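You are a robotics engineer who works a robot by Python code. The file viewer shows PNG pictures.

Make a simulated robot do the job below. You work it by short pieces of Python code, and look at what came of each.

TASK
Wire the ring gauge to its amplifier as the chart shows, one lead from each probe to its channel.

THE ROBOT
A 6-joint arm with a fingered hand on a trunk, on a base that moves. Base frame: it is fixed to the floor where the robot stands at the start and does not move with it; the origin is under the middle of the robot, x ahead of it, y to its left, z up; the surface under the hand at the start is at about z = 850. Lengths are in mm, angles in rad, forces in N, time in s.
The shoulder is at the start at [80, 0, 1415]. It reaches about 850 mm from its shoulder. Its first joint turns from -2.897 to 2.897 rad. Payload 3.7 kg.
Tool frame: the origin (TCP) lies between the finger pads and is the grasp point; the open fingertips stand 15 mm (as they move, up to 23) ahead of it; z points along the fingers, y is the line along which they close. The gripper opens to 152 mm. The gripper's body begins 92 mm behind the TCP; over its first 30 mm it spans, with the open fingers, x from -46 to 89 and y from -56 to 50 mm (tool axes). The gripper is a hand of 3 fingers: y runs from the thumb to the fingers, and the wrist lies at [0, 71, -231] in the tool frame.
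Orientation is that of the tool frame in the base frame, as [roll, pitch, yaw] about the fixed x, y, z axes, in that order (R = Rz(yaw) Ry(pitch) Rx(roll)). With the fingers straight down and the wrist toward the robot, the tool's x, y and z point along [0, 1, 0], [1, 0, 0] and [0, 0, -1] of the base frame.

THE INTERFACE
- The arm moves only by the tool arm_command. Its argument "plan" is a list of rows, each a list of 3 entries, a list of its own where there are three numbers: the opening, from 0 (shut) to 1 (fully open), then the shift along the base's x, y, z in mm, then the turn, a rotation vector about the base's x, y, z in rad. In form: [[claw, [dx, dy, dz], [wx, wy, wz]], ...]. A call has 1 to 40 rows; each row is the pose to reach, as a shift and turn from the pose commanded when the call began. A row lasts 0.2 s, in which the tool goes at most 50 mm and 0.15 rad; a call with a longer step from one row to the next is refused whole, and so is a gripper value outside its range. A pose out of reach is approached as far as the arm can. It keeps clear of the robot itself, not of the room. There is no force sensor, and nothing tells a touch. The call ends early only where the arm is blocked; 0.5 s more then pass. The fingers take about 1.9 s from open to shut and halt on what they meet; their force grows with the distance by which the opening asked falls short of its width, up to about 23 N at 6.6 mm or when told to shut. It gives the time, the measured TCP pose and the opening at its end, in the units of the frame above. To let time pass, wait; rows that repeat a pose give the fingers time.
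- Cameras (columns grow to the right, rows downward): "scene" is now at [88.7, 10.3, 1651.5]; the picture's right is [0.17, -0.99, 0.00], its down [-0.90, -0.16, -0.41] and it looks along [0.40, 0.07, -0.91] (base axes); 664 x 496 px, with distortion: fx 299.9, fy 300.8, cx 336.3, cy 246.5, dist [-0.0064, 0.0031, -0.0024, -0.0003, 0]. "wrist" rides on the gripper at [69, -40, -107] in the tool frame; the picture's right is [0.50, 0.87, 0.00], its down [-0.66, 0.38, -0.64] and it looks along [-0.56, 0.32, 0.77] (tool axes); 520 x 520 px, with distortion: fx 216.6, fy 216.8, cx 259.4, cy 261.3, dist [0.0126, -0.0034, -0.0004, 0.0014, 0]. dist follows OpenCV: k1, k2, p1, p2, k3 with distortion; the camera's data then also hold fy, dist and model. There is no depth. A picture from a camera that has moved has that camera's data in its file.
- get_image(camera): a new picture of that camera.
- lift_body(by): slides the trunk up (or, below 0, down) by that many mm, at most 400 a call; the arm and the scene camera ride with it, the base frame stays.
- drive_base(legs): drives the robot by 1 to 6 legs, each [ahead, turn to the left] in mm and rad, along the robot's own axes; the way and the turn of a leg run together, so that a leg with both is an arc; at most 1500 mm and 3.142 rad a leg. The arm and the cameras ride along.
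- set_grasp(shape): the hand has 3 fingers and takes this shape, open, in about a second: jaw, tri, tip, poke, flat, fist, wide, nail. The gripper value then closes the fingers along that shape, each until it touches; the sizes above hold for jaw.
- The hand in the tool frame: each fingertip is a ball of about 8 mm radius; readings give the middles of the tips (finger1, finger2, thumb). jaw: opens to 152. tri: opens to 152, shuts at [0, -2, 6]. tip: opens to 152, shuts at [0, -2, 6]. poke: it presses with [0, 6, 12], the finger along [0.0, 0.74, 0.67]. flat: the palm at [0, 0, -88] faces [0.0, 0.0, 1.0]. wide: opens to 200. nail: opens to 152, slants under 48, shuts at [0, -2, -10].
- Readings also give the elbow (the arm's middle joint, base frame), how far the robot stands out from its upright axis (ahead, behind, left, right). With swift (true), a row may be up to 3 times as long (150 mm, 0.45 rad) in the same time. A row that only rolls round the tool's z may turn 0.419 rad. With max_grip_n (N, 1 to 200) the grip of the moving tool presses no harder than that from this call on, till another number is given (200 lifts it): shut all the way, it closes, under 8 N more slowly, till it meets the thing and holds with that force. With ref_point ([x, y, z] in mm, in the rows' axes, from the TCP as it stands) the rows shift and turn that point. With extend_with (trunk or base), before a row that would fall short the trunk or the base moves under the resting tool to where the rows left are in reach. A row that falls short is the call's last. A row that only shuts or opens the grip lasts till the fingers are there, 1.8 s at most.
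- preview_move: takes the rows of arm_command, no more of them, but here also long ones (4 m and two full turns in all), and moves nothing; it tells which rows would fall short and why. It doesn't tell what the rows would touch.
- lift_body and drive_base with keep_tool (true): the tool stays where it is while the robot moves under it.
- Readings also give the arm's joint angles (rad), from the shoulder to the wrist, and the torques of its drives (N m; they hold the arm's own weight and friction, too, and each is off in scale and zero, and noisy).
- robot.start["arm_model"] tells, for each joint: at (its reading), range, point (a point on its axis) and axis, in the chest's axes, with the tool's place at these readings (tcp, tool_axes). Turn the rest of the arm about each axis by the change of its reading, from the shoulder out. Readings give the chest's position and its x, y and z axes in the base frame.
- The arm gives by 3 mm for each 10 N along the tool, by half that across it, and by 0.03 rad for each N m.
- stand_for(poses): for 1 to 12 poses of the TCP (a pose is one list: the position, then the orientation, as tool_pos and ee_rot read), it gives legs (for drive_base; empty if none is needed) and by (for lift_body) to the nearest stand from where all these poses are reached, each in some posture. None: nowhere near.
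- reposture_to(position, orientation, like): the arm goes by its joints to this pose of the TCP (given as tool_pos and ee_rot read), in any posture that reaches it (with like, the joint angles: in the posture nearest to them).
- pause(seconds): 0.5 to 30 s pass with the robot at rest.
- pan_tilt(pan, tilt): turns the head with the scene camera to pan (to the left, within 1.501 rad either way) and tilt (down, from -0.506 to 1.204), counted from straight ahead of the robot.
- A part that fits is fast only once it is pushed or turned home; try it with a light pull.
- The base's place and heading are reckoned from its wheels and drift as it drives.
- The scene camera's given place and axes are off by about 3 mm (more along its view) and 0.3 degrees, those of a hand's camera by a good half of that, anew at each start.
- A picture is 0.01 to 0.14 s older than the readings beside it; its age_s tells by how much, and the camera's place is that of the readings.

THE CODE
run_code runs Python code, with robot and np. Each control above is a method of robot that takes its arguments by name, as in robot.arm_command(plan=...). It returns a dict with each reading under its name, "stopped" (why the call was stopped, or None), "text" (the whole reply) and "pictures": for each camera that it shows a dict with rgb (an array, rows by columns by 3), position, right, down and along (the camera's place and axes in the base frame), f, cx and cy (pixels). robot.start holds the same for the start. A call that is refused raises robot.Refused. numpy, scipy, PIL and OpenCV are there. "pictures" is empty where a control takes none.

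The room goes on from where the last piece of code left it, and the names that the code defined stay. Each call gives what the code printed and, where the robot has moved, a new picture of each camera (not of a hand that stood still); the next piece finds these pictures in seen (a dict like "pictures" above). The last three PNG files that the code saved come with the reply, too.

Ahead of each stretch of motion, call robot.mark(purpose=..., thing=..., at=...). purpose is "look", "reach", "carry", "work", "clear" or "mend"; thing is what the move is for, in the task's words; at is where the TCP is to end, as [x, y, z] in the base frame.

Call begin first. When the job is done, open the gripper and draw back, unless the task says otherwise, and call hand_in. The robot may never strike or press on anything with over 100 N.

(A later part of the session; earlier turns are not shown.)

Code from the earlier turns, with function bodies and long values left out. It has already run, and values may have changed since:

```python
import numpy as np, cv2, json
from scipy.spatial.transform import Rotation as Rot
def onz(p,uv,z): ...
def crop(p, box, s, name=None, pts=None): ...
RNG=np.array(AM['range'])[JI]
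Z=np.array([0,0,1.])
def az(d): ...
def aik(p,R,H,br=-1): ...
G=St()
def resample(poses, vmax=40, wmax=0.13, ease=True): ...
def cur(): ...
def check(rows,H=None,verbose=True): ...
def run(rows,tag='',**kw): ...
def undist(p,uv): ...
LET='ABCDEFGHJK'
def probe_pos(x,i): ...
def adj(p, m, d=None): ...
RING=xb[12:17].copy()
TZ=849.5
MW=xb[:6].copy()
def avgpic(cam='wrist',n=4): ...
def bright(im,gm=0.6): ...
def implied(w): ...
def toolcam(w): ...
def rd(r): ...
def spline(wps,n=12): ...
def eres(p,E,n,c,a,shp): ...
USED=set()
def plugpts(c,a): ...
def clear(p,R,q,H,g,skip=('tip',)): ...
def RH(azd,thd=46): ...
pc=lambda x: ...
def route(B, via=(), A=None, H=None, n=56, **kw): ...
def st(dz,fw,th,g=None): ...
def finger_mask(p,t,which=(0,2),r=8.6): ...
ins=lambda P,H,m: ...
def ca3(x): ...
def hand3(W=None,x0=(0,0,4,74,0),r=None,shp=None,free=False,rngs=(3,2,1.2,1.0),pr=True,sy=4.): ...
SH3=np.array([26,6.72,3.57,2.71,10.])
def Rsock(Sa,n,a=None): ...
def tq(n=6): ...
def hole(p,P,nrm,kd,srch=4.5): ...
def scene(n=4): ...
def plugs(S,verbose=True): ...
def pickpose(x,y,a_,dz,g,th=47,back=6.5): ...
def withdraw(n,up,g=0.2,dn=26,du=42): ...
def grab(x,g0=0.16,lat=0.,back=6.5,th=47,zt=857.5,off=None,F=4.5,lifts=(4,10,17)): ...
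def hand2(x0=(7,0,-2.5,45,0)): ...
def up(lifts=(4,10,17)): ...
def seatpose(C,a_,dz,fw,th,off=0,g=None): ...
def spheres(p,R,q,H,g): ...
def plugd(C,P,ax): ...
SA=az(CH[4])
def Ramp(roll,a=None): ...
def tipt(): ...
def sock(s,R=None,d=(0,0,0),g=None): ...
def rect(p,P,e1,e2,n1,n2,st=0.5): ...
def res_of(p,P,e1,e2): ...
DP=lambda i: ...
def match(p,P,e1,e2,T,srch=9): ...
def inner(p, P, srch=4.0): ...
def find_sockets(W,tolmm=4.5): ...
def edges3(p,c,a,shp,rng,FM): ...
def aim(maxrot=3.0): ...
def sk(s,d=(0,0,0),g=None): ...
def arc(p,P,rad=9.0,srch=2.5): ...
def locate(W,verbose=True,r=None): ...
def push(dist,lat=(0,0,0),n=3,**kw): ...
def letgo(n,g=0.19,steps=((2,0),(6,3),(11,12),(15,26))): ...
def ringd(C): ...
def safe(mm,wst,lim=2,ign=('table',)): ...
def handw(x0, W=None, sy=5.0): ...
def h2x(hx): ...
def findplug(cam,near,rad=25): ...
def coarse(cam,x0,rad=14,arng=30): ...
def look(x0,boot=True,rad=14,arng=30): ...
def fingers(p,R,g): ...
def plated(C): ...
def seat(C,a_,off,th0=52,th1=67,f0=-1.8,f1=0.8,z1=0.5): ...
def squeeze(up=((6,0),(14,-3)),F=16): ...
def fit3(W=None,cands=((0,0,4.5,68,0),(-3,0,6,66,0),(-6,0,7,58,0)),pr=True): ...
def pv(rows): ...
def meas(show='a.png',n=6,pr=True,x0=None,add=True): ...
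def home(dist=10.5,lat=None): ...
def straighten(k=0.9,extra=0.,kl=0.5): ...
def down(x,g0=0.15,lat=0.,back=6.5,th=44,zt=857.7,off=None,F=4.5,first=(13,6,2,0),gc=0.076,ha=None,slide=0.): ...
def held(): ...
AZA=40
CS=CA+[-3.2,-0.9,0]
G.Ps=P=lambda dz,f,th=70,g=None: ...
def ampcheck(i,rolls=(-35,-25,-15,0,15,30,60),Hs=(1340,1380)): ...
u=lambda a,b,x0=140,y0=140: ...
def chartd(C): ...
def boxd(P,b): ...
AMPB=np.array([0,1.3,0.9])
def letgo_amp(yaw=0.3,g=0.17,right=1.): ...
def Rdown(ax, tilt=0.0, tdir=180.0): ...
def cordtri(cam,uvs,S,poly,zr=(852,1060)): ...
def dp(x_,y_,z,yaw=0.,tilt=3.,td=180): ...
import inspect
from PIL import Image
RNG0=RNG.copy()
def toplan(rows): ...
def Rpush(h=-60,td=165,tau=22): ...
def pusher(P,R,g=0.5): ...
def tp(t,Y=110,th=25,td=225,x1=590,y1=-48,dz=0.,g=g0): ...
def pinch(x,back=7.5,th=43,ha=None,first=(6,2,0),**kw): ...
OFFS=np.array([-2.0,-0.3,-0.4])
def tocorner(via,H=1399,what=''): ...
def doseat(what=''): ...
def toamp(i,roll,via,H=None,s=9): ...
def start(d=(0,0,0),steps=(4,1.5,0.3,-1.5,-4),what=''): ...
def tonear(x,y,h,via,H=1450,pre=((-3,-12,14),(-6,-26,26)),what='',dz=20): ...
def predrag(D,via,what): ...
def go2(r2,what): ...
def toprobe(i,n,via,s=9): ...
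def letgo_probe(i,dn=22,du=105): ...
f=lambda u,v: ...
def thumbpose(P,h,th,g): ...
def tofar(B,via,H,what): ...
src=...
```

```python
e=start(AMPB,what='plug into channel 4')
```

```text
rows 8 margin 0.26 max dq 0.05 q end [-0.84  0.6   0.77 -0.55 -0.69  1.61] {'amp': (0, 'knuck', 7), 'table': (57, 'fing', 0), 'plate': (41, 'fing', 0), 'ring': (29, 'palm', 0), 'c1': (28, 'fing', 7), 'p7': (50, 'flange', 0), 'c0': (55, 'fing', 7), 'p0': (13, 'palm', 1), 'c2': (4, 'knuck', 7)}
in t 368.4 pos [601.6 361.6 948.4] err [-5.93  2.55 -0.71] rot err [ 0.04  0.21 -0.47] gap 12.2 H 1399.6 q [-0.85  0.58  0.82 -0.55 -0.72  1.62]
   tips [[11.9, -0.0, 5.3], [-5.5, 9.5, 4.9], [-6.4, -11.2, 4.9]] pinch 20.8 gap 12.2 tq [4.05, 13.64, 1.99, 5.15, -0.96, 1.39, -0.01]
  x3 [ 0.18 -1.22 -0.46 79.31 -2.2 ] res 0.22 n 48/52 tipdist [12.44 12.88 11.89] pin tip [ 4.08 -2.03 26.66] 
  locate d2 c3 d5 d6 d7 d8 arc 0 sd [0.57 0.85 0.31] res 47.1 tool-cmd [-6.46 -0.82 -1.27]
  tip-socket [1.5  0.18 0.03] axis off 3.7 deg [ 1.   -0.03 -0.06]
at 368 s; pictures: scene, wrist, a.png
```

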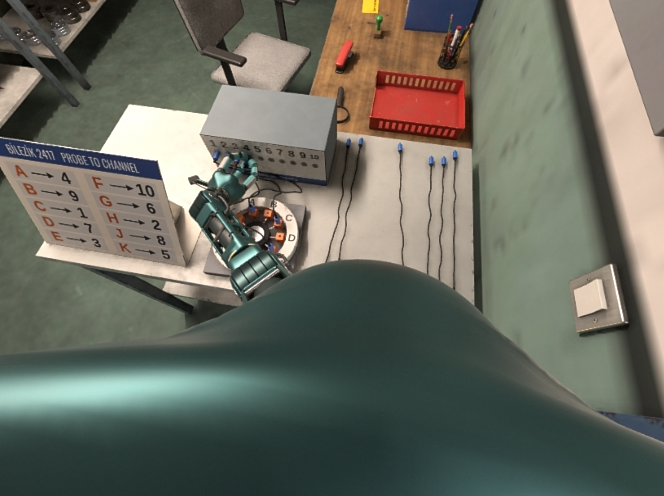

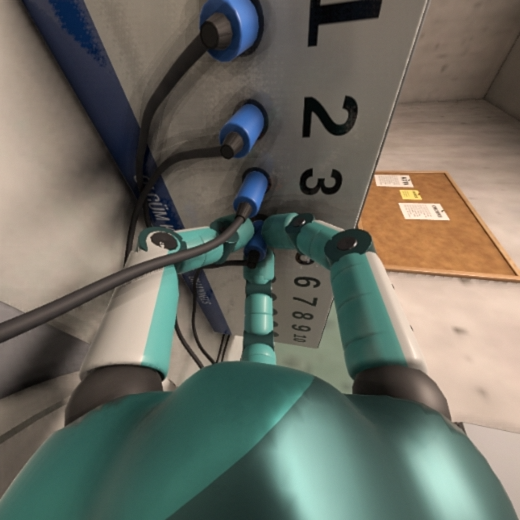

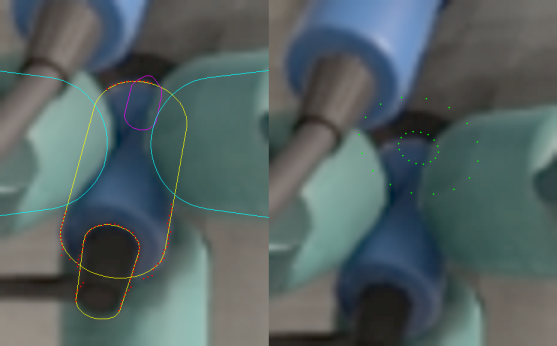

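```python
_find_sockets0=find_sockets
def find_sockets(W,tolmm=4.5):
    obs=_find_sockets0(W,tolmm); p0,R0=implied(W)
    near=np.linalg.norm(p0+R0@tipt()-G.S)<7
    return [o for o in obs if not (near and o[0] in 'cp' and np.linalg.norm(o[2]-G.S)<1)]
e=meas(add=False)
```

```text
x3 [ 0.06 -1.19 -0.32 79.47 -2.32] res 0.22 n 50/53 tipdist [12.56 12.8  11.86] pin tip [ 3.93 -2.05 26.8 ] 
  locate d2 d5 d6 d7 d8 arc 0 sd [0.44 0.31 0.25] res 0.4 tool-cmd [-5.94  0.94 -1.01]
  tip-socket [2.12 1.79 0.17] axis off 3.9 deg [ 1.   -0.03 -0.06]
at 368 s; pictures: a.png
```

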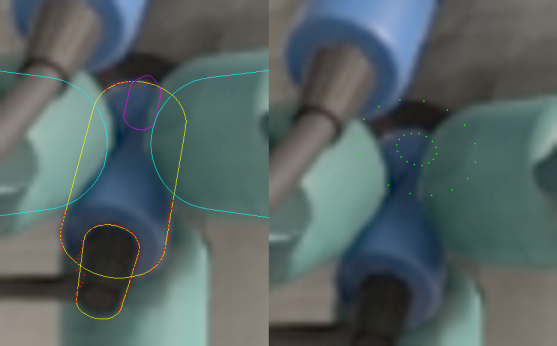

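```python
def push(dist,lat=(0,0,0),n=3,**kw):
    p0=G.p.copy(); r=run([(p0+G.Sa*dist*t+np.array(lat,float)*min(1,t*2.5),G.R,G.g) for t in np.linspace(0,1,n+1)[1:]],'push',**kw); rd(r); return r
ok=home(10.5,lat=(0,-0.7,-1.5)); print(ok)
```

```text
push t 369.6 pos [607.9 359.5 948. ] err [-10.13   1.12   0.39] rot err [ 0.07 -0.1  -0.37] gap 12.5 H 1401.0 q [-0.84  0.61  0.74 -0.57 -0.68  1.64]
   tips [[11.9, -0.0, 5.3], [-5.5, 9.5, 4.9], [-6.4, -11.2, 4.9]] pinch 20.8 gap 12.5 tq [5.68, 14.44, 2.06, 4.8, -1.14, 1.81, -0.08]
  x3 [ 0.3  -0.86 -0.95 76.07 -1.39] res 0.29 n 43/55 tipdist [12.21 12.58 12.18] pin tip [ 5.25 -1.36 25.94] 
  locate d2 d5 d6 d7 d8 arc 0 sd [0.44 0.32 0.25] res 0.7 tool-cmd [-10.43   1.44  -0.91]
  tip-socket [7.6  1.72 0.47] axis off 1.2 deg [ 1.   -0.02  0.  ]
  depth 7.6, give 6.1
push t 370.2 pos [609.  358.7 947. ] err [-0.98  0.35 -0.61] rot err [ 0.06 -0.15 -0.28] gap 12.4 H 1400.7 q [-0.85  0.59  0.79 -0.56 -0.7   1.62]
   tips [[11.9, -0.0, 5.3], [-5.5, 9.5, 4.9], [-6.4, -11.2, 4.9]] pinch 20.8 gap 12.4 tq [3.04, 11.43, 1.8, 4.39, -0.38, 0.47, 0.12]
  x3 [ 0.47 -1.03 -0.3  76.05 -2.19] res 0.36 n 40/50 tipdist [12.06 12.77 12.15] pin tip [ 5.58 -1.84 26.56] 
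  locate d2 d5 arc 0 sd [0.63 0.42 0.25] res 0.9 tool-cmd [-2.05  0.46 -0.66]
  tip-socket [8.64 1.23 0.75] axis off 0.4 deg [ 1. -0.  0.]
  pulled: depth 8.6, give -2.3
True
at 370 s; pictures: scene, wrist, a.png
```

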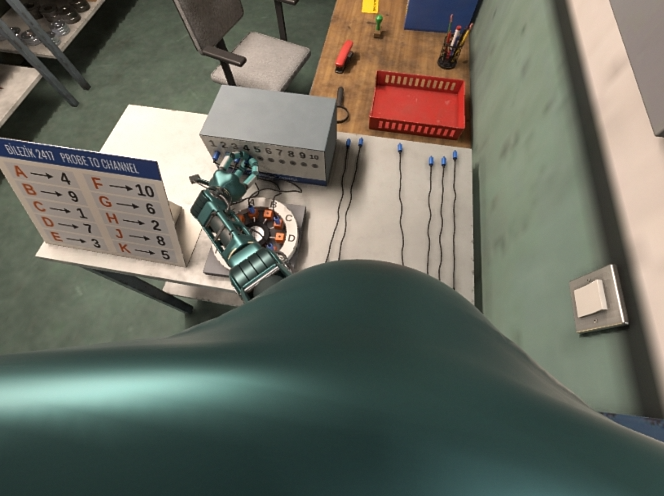

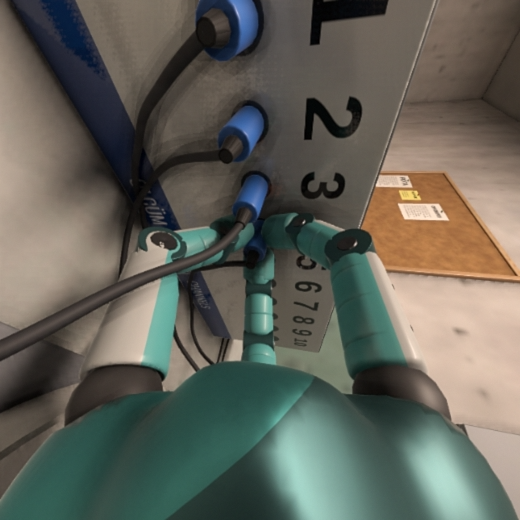

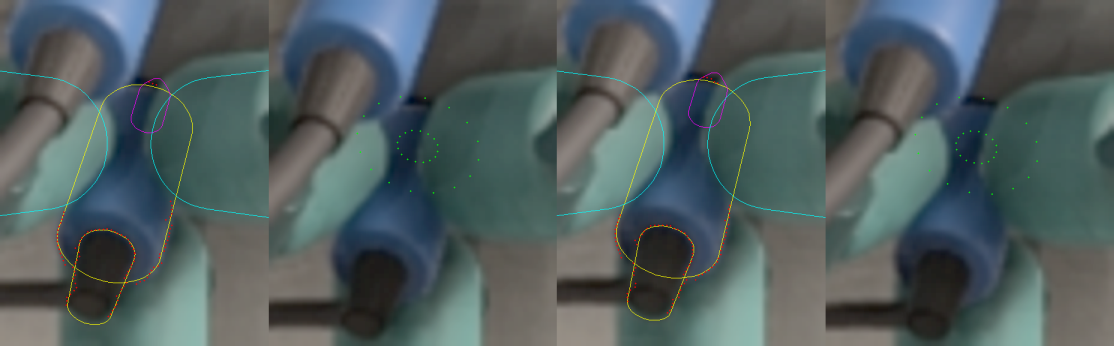

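```python
im0=G.im; r=push(-3.2,n=1); e=meas(add=False,show=None); Image.fromarray(cv2.resize(np.hstack([im0,G.im]),None,fx=0.6,fy=0.6,interpolation=cv2.INTER_AREA)).save('a.png')
```

```text
push t 371.1 pos [608.  359.5 947.5] err [ 1.22  1.16 -0.11] rot err [ 0.19 -0.09 -0.22] gap 12.1 H 1400.3 q [-0.85  0.58  0.8  -0.56 -0.71  1.62]
   tips [[11.9, -0.0, 5.3], [-5.1, 9.3, 5.6], [-6.6, -11.8, 5.8]] pinch 21.2 gap 12.1 tq [-0.33, 10.91, 1.56, 3.55, 0.11, 0.37, 0.27]
  x3 [ 0.57 -1.34  0.26 75.63 -3.07] res 0.24 n 42/50 tipdist [11.97 13.04 11.96] pin tip [ 5.97 -2.51 27.05] 
  locate d2 d5 d6 d7 d8 arc 0 sd [0.46 0.31 0.25] res 0.4 tool-cmd [-0.11  0.73 -0.39]
  tip-socket [7.97 2.12 0.89] axis off 0.5 deg [ 1.    0.01 -0.  ]
at 371 s; pictures: scene, wrist, a.png
```

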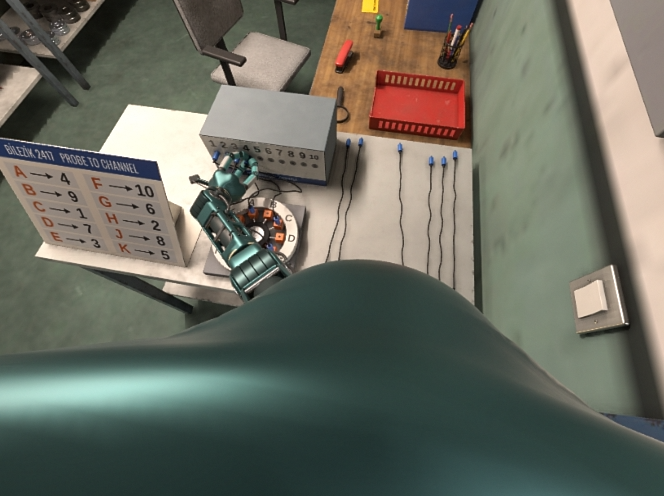

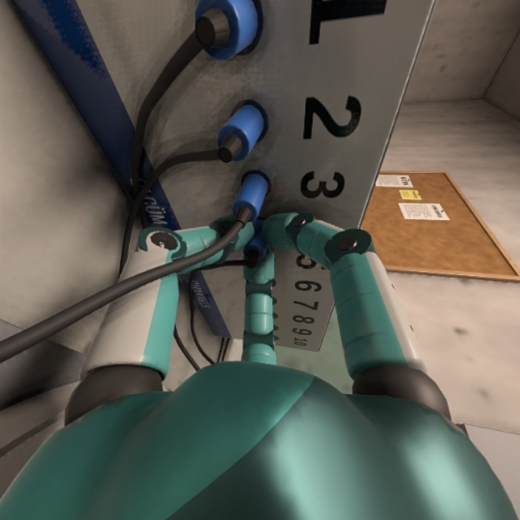

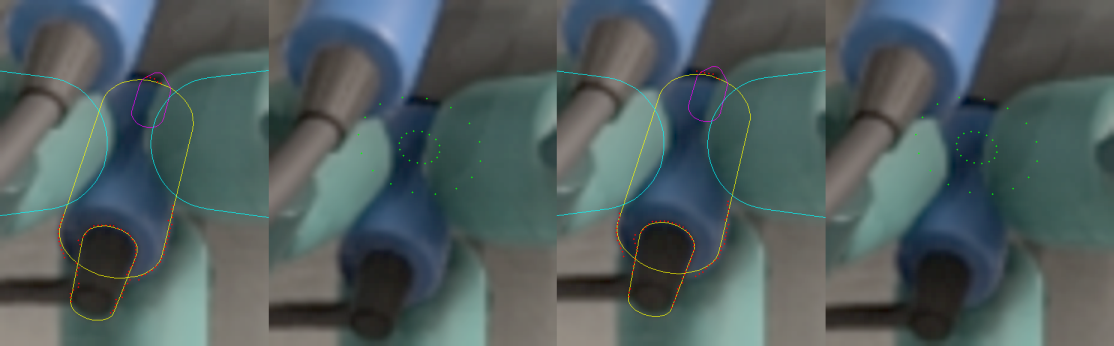

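```python
def letgo_amp2(i,right=42,g=0.17,yaw=0.3):
    USED.add(('c',i)); p,R,_=cur(); Y=lambda t:Rot.from_rotvec([0,0,yaw*t]).as_matrix()@R
    w=[(p-SA*0.5,R,0.12),(p-SA*4,R,g),(p-SA*14,Y(0.1),g),(p+[-25,-4,2],Y(0.3),g),(p+[-30,-right*0.4,14],Y(0.55),g),(p+[-32,-right*0.8,40],Y(0.8),g),(p+[-33,-right,70],Y(1),0.16)]
    mm,dq,wst=check(w); safe(mm,wst,lim=0,ign=('table','amp','c%d'%i)); assert pv(w)
    robot.mark(purpose='clear',thing='plug in channel %d'%(i+1),at=[float(v) for v in w[-1][0]]); run(w,'let go')
    W=avgpic(); Image.fromarray(bright(crop(W,(0,0,520,520),1.6),0.7)).save('w.png'); S=scene(); crop(S,(170,80,480,300),4,'s.png')
letgo_amp2(3)
```

```text
rows 7 margin 0.29 max dq 0.21 q end [-0.7   0.25  1.62 -0.03 -1.05  0.87] {'amp': (6, 'knuck', 0), 'table': (53, 'fing', 1), 'plate': (33, 'fing', 3), 'ring': (24, 'fing', 3), 'c1': (31, 'fing', 0), 'p7': (35, 'flange', 3), 'c3': (6, 'knuck', 0), 'c0': (57, 'fing', 0), 'p0': (2, 'palm', 4), 'c2': (7, 'knuck', 0), 'p2': (52, 'palm', 5)}
every row is in reach
let go t 373.5 pos [ 571.   318.2 1016. ] err [-2.78  1.86 -1.61] rot err [0.04 0.02 0.27] gap 23.7 H 1399.2 q [-0.71  0.24  1.63 -0.04 -1.05  0.87]
at 373 s; pictures: scene, wrist, w.png, s.png
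```

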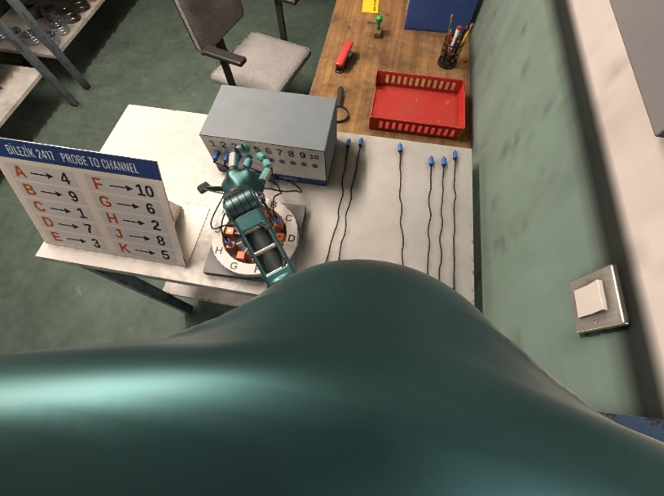

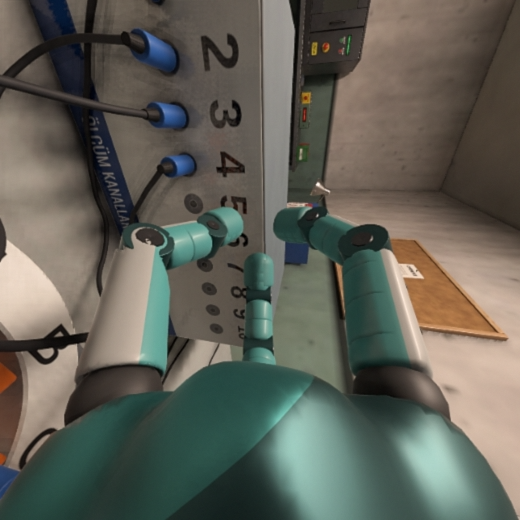

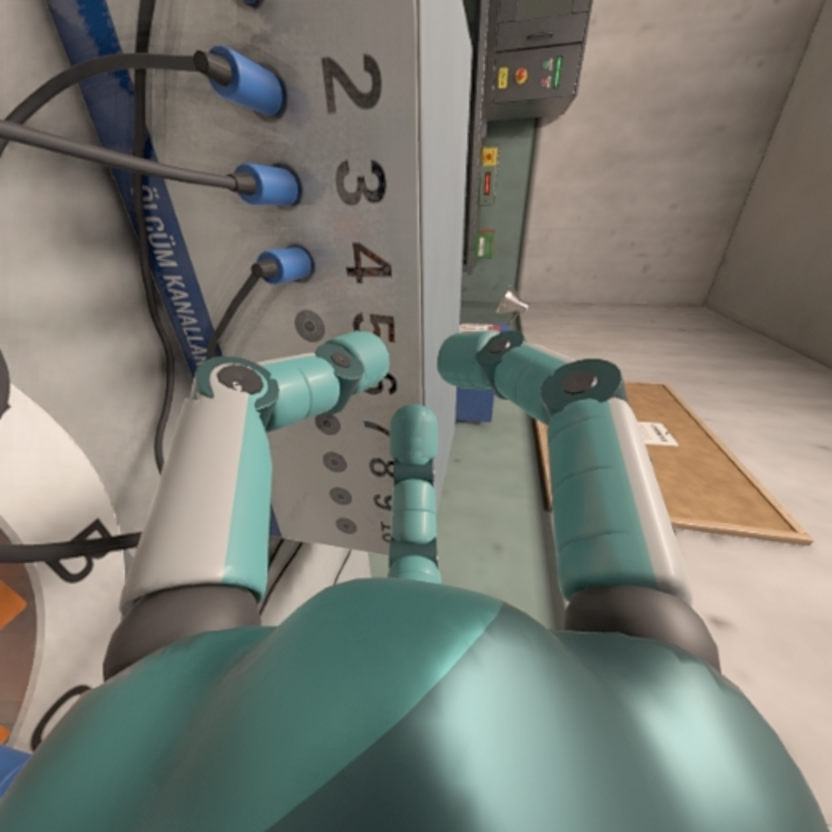

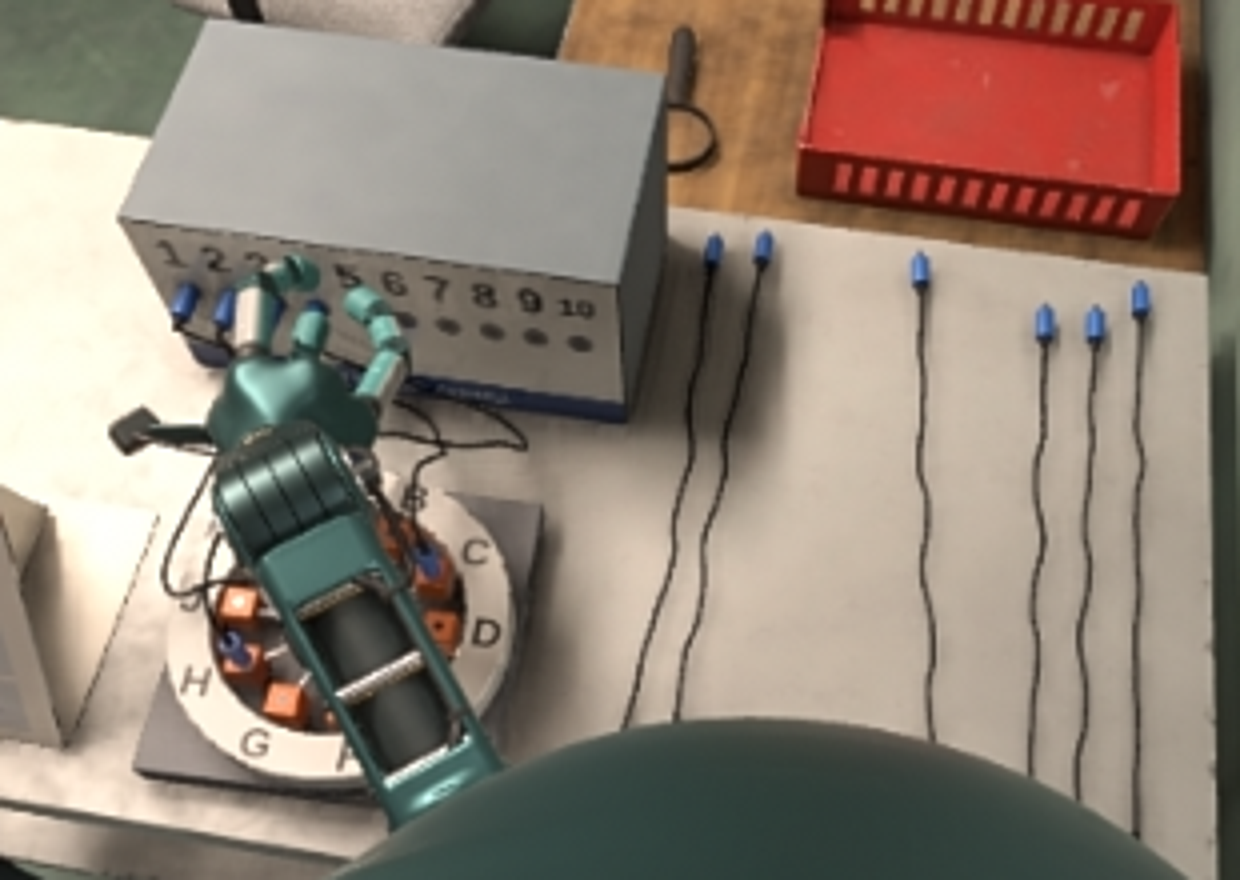

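```python
for H in (1450,1465):
    print(H,[(h,[round(float(aik(*pickpose(342,58,h,dz,0.15,th=42)[:2],H)[1]),2) for dz in (0,18)]) for h in (168,174,180)],[(h,[round(float(aik(*pickpose(335,93,h,dz,0.15,th=42)[:2],H)[1]),2) for dz in (0,18)]) for h in (174,180,186)])
P_=pickpose(342,58,172,0,0.15,th=42); print({k:v for k,v in clear(P_[0],P_[1],aik(P_[0],P_[1],1460)[0],1460,0.15).items() if v[0]<40})
P_=pickpose(335,93,180,0,0.15,th=42); print({k:v for k,v in clear(P_[0],P_[1],aik(P_[0],P_[1],1460)[0],1460,0.15).items() if v[0]<40})
a0=np.array(ca3([0,0,3,74,-2])[1]); c0_=ca3([0,0,3,74,-2])[0]; tp0=plugpts(c0_,a0)
def probecheck(i,ns=(100,120,140,160,180,200,220),H=1460):
    for n in ns:
        R=Rsock(-Z,az(n),a=a0); p=probe_pos(RING,i)-Z*8.6-R@tp0; q,m=aik(p,R,H); m2=aik(p+Z*100,R,H)[1]; s=''
        for g in (0,0.19):
            C,r_=fingers(p,R,g); s+=' g%.2f nb %.1f'%(g,min([99]+[(plugd(C,probe_pos(RING,j),Z)-r_).min() for k,j in USED if k=='p' and j!=i]))
        print(LET[i],n,'m %.2f / %.2f'%(m,m2),q if q is None else q[3:],s,{k:v for k,v in clear(p,R,q,H,0.19).items() if v[0]<25 and k[0]!='p'})
probecheck(9)
```

```text
1450 [(168, [0.11, 0.04]), (174, [0.14, 0.07]), (180, [0.17, 0.09])] [(174, [0.12, 0.04]), (180, [0.14, 0.07]), (186, [0.17, 0.09])]
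1465 [(168, [0.19, 0.1]), (174, [0.21, 0.13]), (180, [0.24, 0.16])] [(174, [0.19, 0.1]), (180, [0.21, 0.13]), (186, [0.24, 0.16])]
{'table': (0, 'knuck')}
{'table': (0, 'knuck'), 'plate': (26, 'fing'), 'ring': (31, 'fing')}
K 100 m -0.89 / -0.48 None  g0.00 nb 12.2 g0.19 nb 9.4 {'chart': (-7, 'wrist'), 'ring': (9, 'knuck')}
K 120 m -0.71 / -0.28 None  g0.00 nb 19.8 g0.19 nb 19.2 {'chart': (-27, 'wrist'), 'ring': (9, 'knuck')}
K 140 m -0.45 / -0.01 None  g0.00 nb 18.4 g0.19 nb 17.4 {'chart': (-2, 'wrist'), 'ring': (9, 'knuck')}
K 160 m -0.14 / -0.03 None  g0.00 nb 10.1 g0.19 nb 7.1 {'ring': (9, 'knuck')}
K 180 m 0.24 / 0.13 [-0.82 -1.6  -0.96]  g0.00 nb 2.4 g0.19 nb -2.6 {'ring': (9, 'knuck')}
K 200 m 0.55 / 0.33 [-0.84 -1.42 -1.32]  g0.00 nb -0.8 g0.19 nb -7.1 {'ring': (9, 'knuck')}
K 220 m 0.79 / 0.55 [-0.74 -1.18 -1.67]  g0.00 nb 4.7 g0.19 nb 3.3 {'ring': (9, 'knuck')}
at 373 s; pictures: none, as the robot has not moved
```

```python
tonear(343,57,172,[(510,210,1095),(430,100,1045)],H=1460,pre=(),what='plug of the lead for probe K',dz=17)
x,im=look([342,58,180]); Image.fromarray(im).save('a.png'); S=scene(); crop(S,(170,80,480,300),4,'s.png'); Image.fromarray(bright(crop(G.W,(130,130,390,390),3),0.7)).save('w.png')
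```

```text
rows 24 margin 0.08 max dq 0.23 q end [-0.24  0.42  0.94 -0.44 -1.89 -1.98] {'table': (17, 'knuck', 23)}
lift None [-2.98  2.06 -2.41] 1459.5 [-0.71  0.24  1.63 -0.04 -1.05  0.87]
every row is in reach
over t 380.0 pos [345.1  57.8 884.6] err [-2.62  1.46 -0.34] rot err [-0.06  0.27  0.05] gap 23.7 H 1459.4 q [-0.24  0.42  0.94 -0.44 -1.89 -1.98]
   tips [[19.3, -0.2, 6.0], [-9.1, 16.9, 5.7], [-10.6, -18.3, 5.8]] pinch 35.2 gap 23.7 tq [1.14, 9.79, 1.9, 2.85, -0.05, -0.45, 0.09]
  coarse [343.35  56.84 182.72] lying [343.38  57.21 180.33] res 0.24 n 85 implied-cmd [-1.78  1.21 -1.51]
at 380 s; pictures: scene, wrist, a.png, s.png, w.png
```

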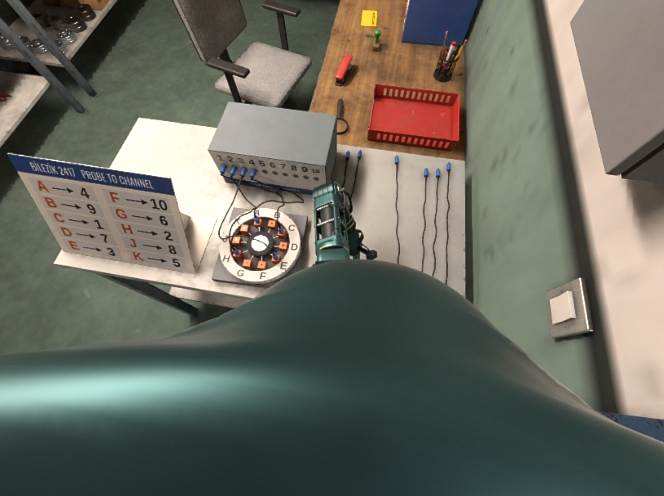

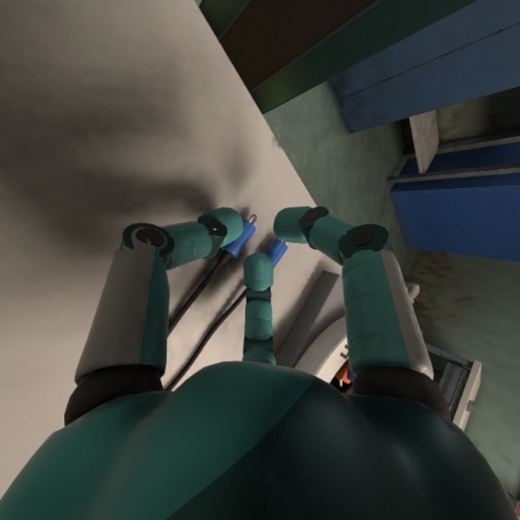

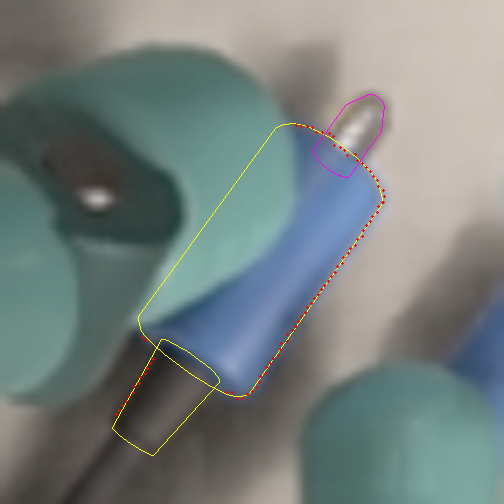

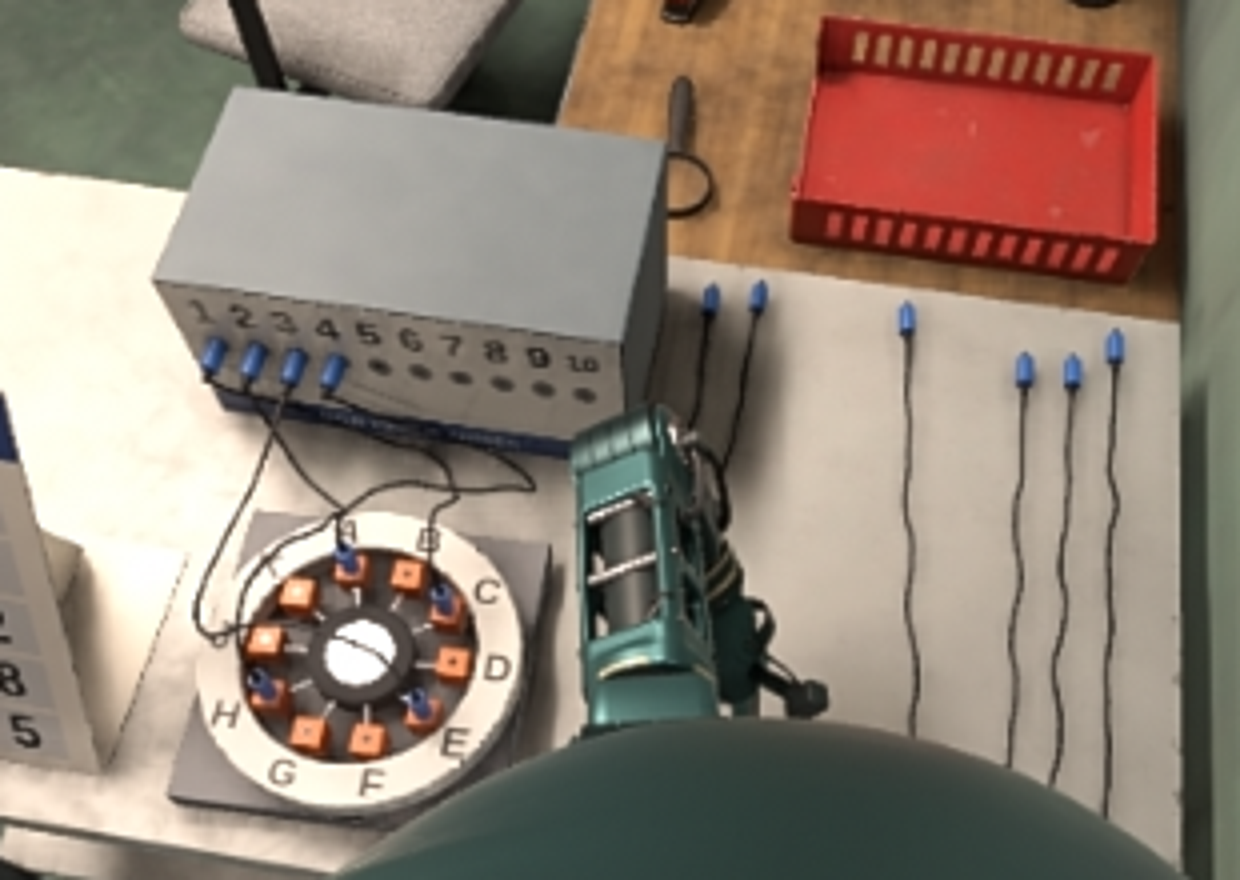

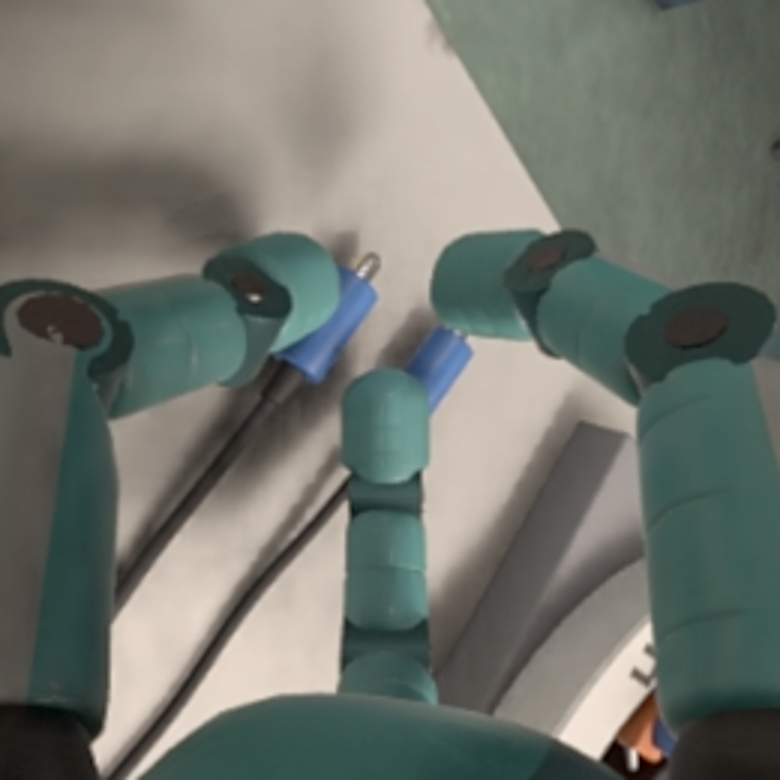

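```python
cam=adj(G.W,MW); print([onz(cam,(130+u/3,130+v/3),TZ+5).round() for u,v in ((345,482),(290,540),(245,590))])
pinch(x,back=8.0,th=42,ha=171,first=(10,5,2,0))
```

```text
[array([370.,  91., 856.]), array([391.,  87., 856.]), array([406.,  84., 856.])]
pinch t 382.0 pos [350.7  58.6 869.1] err [-0.75  2.29  0.44] rot err [ 0.25 -0.    0.03] gap 15.3 H 1459.4 q [-0.24  0.43  0.89 -0.43 -1.83 -1.93]
   tips [[9.4, 0.7, 3.1], [-8.5, 14.0, 6.1], [-6.7, -12.6, 4.7]] pinch 26.8 gap 15.3 tq [0.33, 7.79, 1.53, 2.0, 0.28, 0.24, 0.38]
  x3 [-14.92   0.66  15.38  37.42  -2.3 ] res 0.36 n 28/29 tipdist [17.1  14.1  14.37] delta -4.9 back 10.0 pin [14.35 -0.82 28.39]
Traceback (most recent call last):
  File "code259", line 2, in <module>
    pinch(x,back=8.0,th=42,ha=171,first=(10,5,2,0))
    ~~~~~^^^^^^^^^^^^^^^^^^^^^^^^^^^^^^^^^^^^^^^^^^
  File "code227", line 3, in pinch
    if G.delta<-4.8: raise RuntimeError('pinch too high')
                     ^^^^^^^^^^^^^^^^^^^^^^^^^^^^^^^^^^^^
RuntimeError: pinch too high
at 382 s; pictures: scene, wrist, a.png
```

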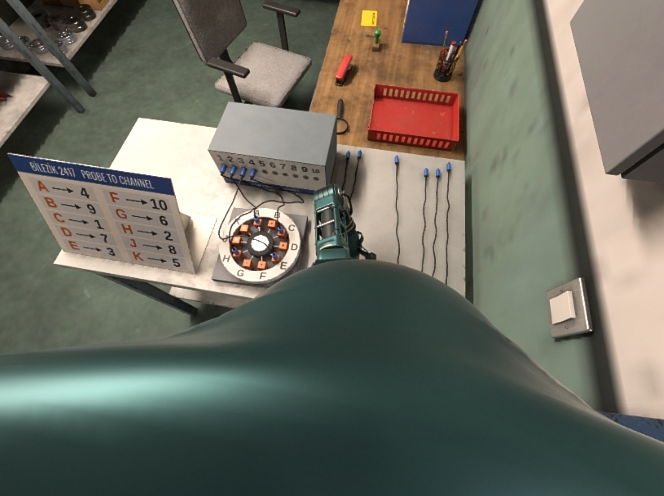

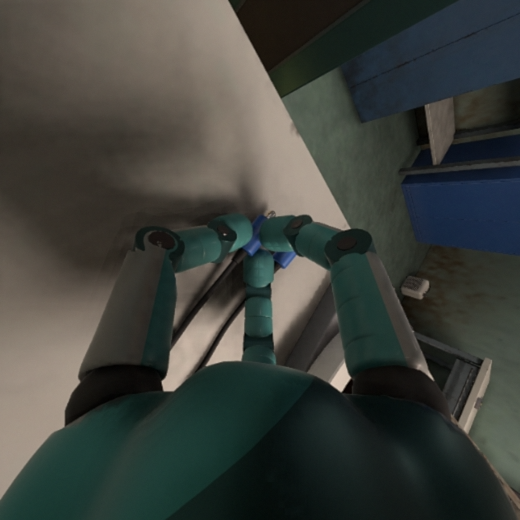

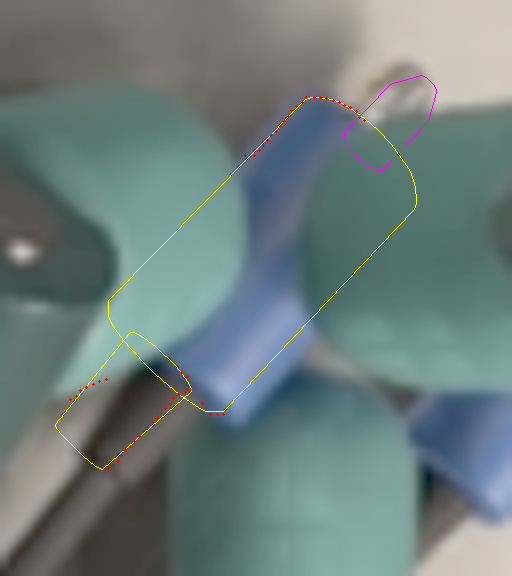

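```python
def fitw(yaw0,W=None,th=42,extra=()):
    W=avgpic(n=6) if W is None else W; t=np.array(G.r['fingertips']); p=toolcam(W); FM=finger_mask(p,t); best=None
    import io,contextlib
    for x0 in [h2x([b,0,-2.5,th_,yaw0+dy]) for b in (6.5,9.5) for th_,dy in ((th,0),(th-4,-3),(th-2,3))]+list(extra):
        with contextlib.redirect_stdout(io.StringIO()): x,im=handw(x0,W=W,sy=9.)
        E=edges3(p,*ca3(x),SH3,1.2,FM); n=(np.abs(eres(p,E,undist(p,E[:,:2]),*ca3(x),SH3))<0.45).sum() if len(E) else 0; n-=0.6*abs(x[3]-th+2)
        if best is None or n>best[0]: best=(n,x)
    return handw(best[1],W=W,sy=9.)
def pinch(x,back=7.5,th=43,ha=None,first=(6,2,0),**kw):
    down(x,g0=G.g,back=back,th=th,ha=ha,first=first,**kw); pinch2(0 if ha is None else (ha-x[2]+180)%360-180,th)
def pinch2(y0,th):
    hx,im0=fitw(y0,W=G.Wp,th=th); Image.fromarray(im0).save('a.png')
    if G.delta<-4.8: raise RuntimeError('pinch too high')
    up((4,10,17)); hx,im=fitw(y0,th=th,extra=[G.x3]); Image.fromarray(cv2.resize(np.hstack([im0,im]),None,fx=.6,fy=.6,interpolation=cv2.INTER_AREA)).save('a.png'); held()
pinch2(-9.3,42)
```

```text
x3 [-10.63   1.07  11.38  37.78  -7.55] res 0.27 n 40/37 tipdist [14.64 13.14 13.72] delta -2.3 back 9.3 pin [15.13 -3.25 25.97]
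lift t 382.9 pos [348.4  58.5 883.2] err [-3.05  2.19 -2.46] rot err [ 0.23 -0.07  0.01] gap 14.9 H 1459.4 q [-0.24  0.4   1.   -0.44 -1.9  -1.96]
   tips [[11.1, -0.2, 4.3], [-8.5, 14.0, 6.1], [-7.5, -13.0, 5.7]] pinch 27.1 gap 14.9 tq [1.15, 9.25, 1.65, 2.51, -0.18, -0.56, 0.06]
  x3 [-12.41   1.12  12.84  38.58  -7.52] res 0.27 n 49/42 tipdist [16.02 13.42 13.91] delta -2.8 back 9.4 pin [14.21 -3.37 27.23]
at 383 s; pictures: scene, wrist, a.png
```

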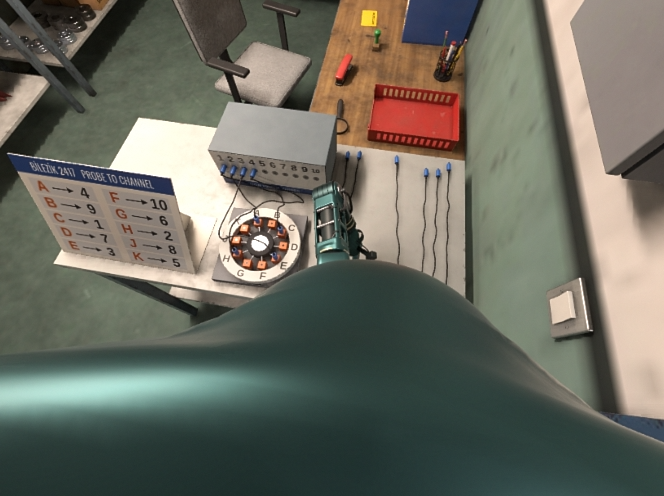

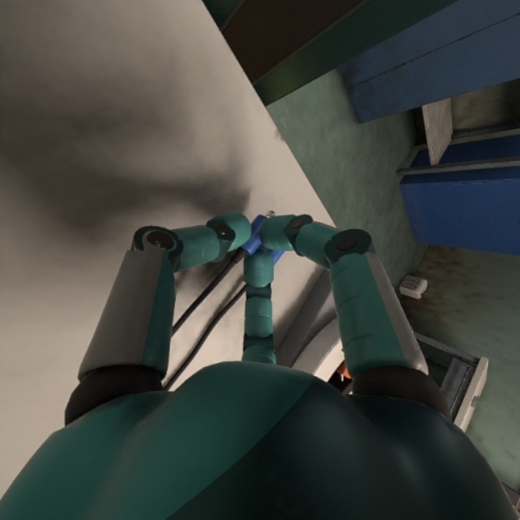

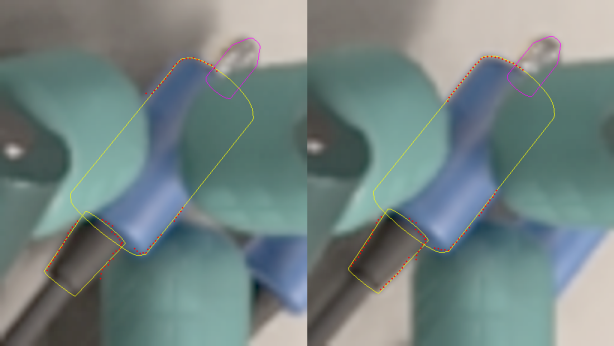

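```python
def tow(P,rows,L=465):
    P=np.array([P[0],P[1],857.]); pts=[k[0] for k in rows]; pts=np.vstack([np.linspace(a,b,8) for a,b in zip(pts[:-1],pts[1:])])
    for h in pts:
        hz=np.sqrt(max(L*L-(h[2]-857)**2,1)); v=(P-h)[:2]; d=np.linalg.norm(v)
        if d>hz: P[:2]=h[:2]+v/d*hz
    return P[:2].round(),round(np.degrees(np.arctan2(v[1],v[0])))
for D_,mid in (((170,-200,935),(290,-130,925)),((150,-180,940),(290,-130,925)),((190,-200,960),(290,-140,930))):
    D=(np.array(D_,float),RH(180,36),G.g); r1=resample(spline([cur(),(np.array([335,0,905.]),RH(173,41),G.g),(np.array(mid,float),RH(176,38),G.g),D]),vmax=34); mm,dq,wst=check(r1); print(tow((819,55),[cur()]+r1),pv(r1))
```

```text
rows 12 margin 0.02 max dq 0.15 q end [ 0.61 -0.17  1.97 -0.6  -1.59 -2.98] {'wall': (34, 'cam', 11), 'table': (25, 'knuck', 0)}
every row is in reach
(array([592., -21.]), 23) True
rows 12 margin 0.04 max dq 0.15 q end [ 0.59 -0.25  2.06 -0.61 -1.61 -2.96] {'wall': (54, 'cam', 10), 'table': (26, 'knuck', 0)}
every row is in reach
(array([579., -22.]), 20) True
rows 12 margin 0.00 max dq 0.14 q end [ 0.57 -0.11  2.01 -0.61 -1.7  -3.  ] {'wall': (34, 'cam', 11), 'table': (25, 'knuck', 0)}
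every row is in reach
(array([605., -17.]), 24) True
at 383 s; pictures: scene, wrist
```

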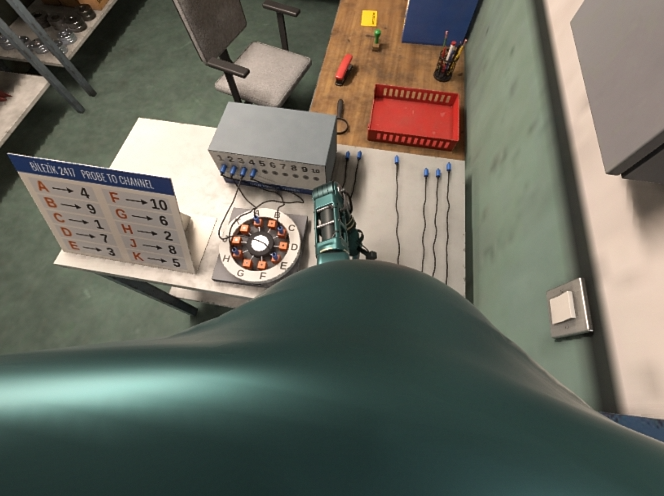

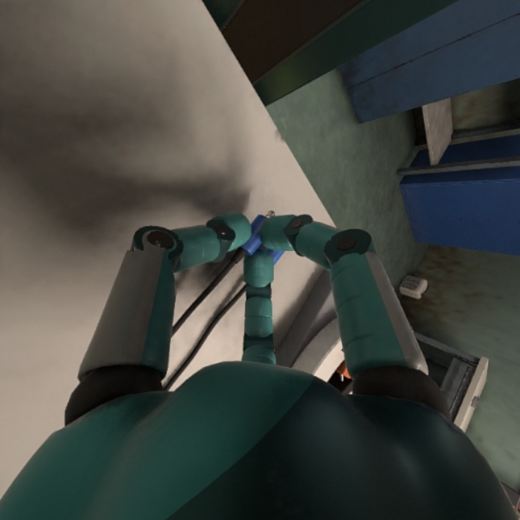

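```python
def predrag(D,mids,via,what,P=None):
    r1=resample(spline([cur()]+mids+[D]),vmax=34); mm,dq,wst=check(r1); safe(mm,wst)
    B=seatpose(CS,AZA,18,-2,52,OFFS); RNG[1,0]=-0.42; d2=route(B,via=via,A=D); RNG[:]=RNG0
    r2=resample(d2,wmax=0.14); mm,dq,wst=check(r2); safe(mm,wst); assert pv(r1+r2)
    if P is not None: print('expect',tow(P,[cur()]+r1))
    robot.mark(purpose='carry',thing=what+': draw its far plug within reach',at=[float(v) for v in D[0]]); run(r1,'draw')
    S=scene(); crop(S,(170,80,480,300),4,'s.png'); plugs(S); hx,im=fitw(G.x3[4],th=G.x3[3]+2,extra=[G.x3]); Image.fromarray(im).save('b.png'); held()
    return r2
def go2(r2,what):
    robot.mark(purpose='carry',thing=what,at=[float(v) for v in r2[-1][0]]); r=run(r2,'to corner'); rd(r); hx,im=fitw(G.x3[4],th=G.x3[3]+2,extra=[G.x3]); Image.fromarray(im).save('b.png'); print(implied(G.W)[0]-G.p); held()
g=G.g
r2=predrag((np.array([175,-198,938.]),RH(173,36),g),[(np.array([335,0,905.]),RH(172,41),g),(np.array([290,-130,928.]),RH(172,38),g)],[(300,-150,1000),(470,-35,1050),(590,95,1052)],'lead for probe K',P=(819,55))
```

```text
rows 12 margin 0.05 max dq 0.14 q end [ 0.62 -0.12  1.93 -0.62 -1.67 -2.9 ] {'wall': (32, 'cam', 11), 'table': (25, 'knuck', 0)}
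rows 24 margin 0.13 max dq 0.18 q end [ 0.03  0.52  1.29  0.78 -1.81  0.23] {'amp': (18, 'knuck', 23), 'wall': (33, 'cam', 0)}
every row is in reach
expect (array([596., -19.]), 23)
draw t 385.8 pos [ 171.8 -196.5  937.9] err [-3.2  1.5 -0.1] rot err [ 0.06 -0.1  -0.01] gap 13.9 H 1459.4 q [ 0.63 -0.13  1.94 -0.62 -1.67 -2.9 ]
  px [396.3 159.1] at 817 -76 az 6
  px [448.4 166.1] at 817 -256 az -4
  px [222.8 168.2] at 678 508 az 7
  px [232.7 170. ] at 676 471 az 8
  px [242.8 171.2] at 677 436 az 5
  px [425.5 172. ] at 779 -179 az 1
  px [252.6 172.6] at 677 401 az 7
  px [437.6 172.5] at 784 -220 az -1
  px [374.2 212.1] at 594 -26 az 23
  px [274.5 255.8] at 393 250 az 37
  x3 [-15.41   2.11  15.82  30.43 -10.53] res 0.31 n 54/32 tipdist [15.42 13.27 12.73] delta -3.6 back 9.2 pin [16.23 -4.71 24.58]
at 386 s; pictures: scene, wrist, s.png, b.png
```

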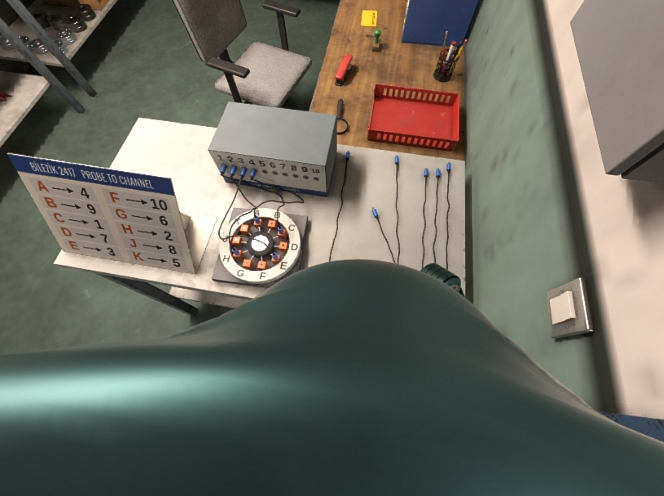

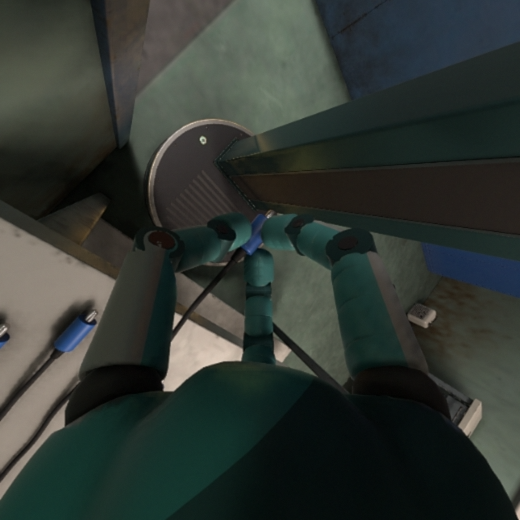

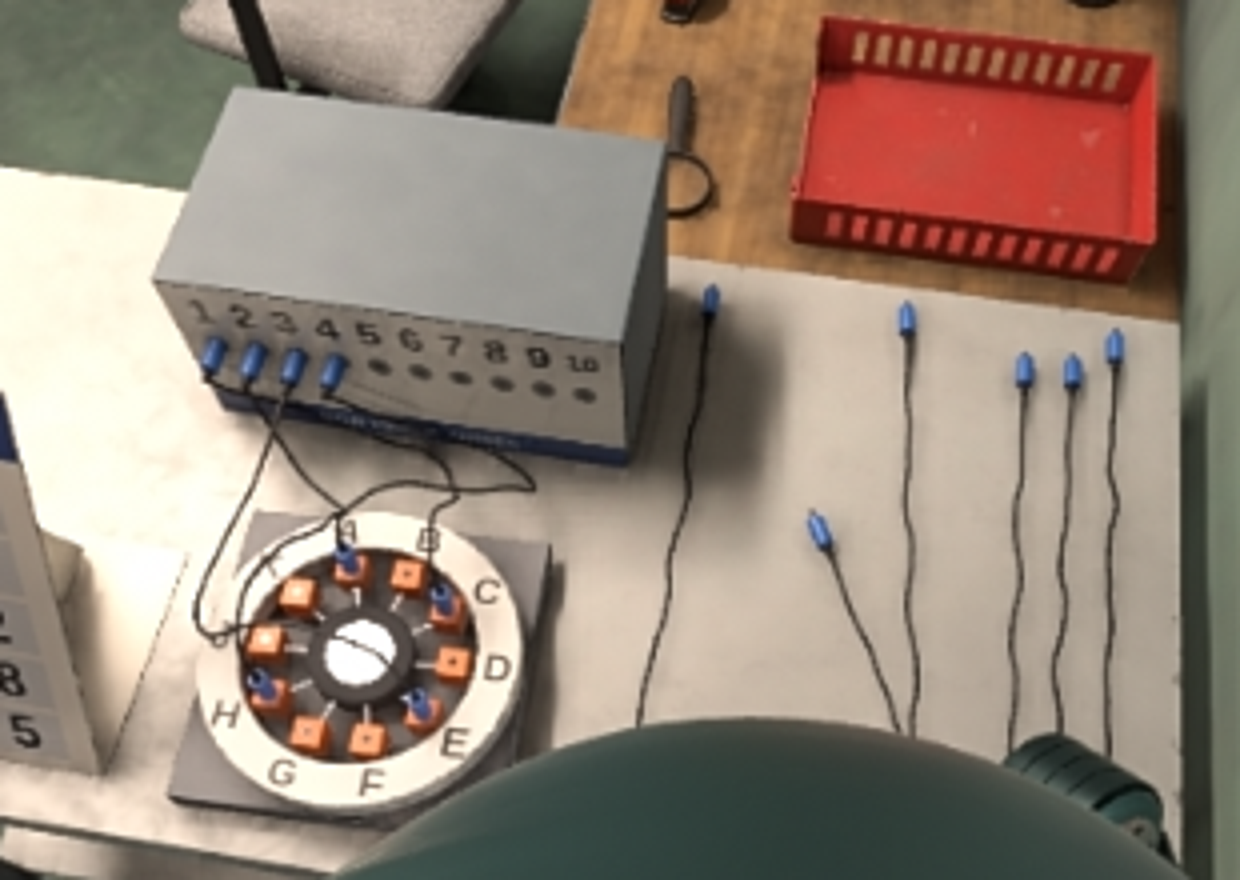

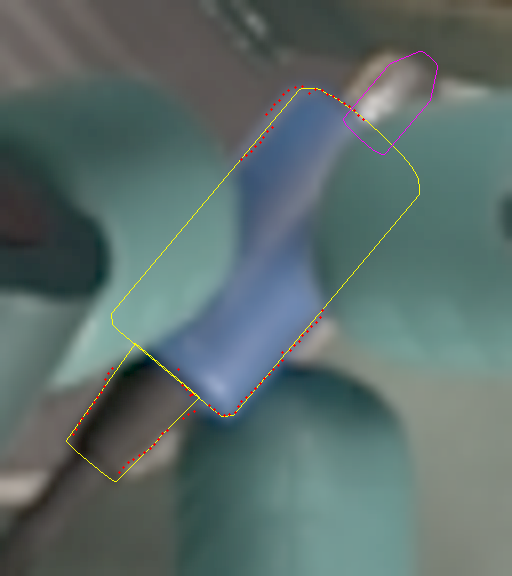

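```python
G.x3[3]=34
go2(r2,'plug of the lead for probe K')
```

```text
to corner t 391.1 pos [ 623.6  137.  1037.1] err [-1.72  2.61 -1.49] rot err [-0.01 -0.05  0.16] gap 11.7 H 1459.4 q [ 0.03  0.51  1.3   0.78 -1.81  0.23]
   tips [[11.6, 0.0, 4.2], [-7.1, 14.0, 6.3], [-7.2, -13.4, 5.6]] pinch 27.5 gap 11.7 tq [1.32, 11.51, 2.07, 3.96, 1.07, 0.38, 0.08]
  x3 [-13.8    0.33  14.97  44.5   -0.8 ] res 0.25 n 52/24 tipdist [19.06 14.49 14.54] delta -4.7 back 10.3 pin [12.21 -0.18 31.56]
[-2.35  1.33 -3.14]
at 391 s; pictures: scene, wrist, b.png
```

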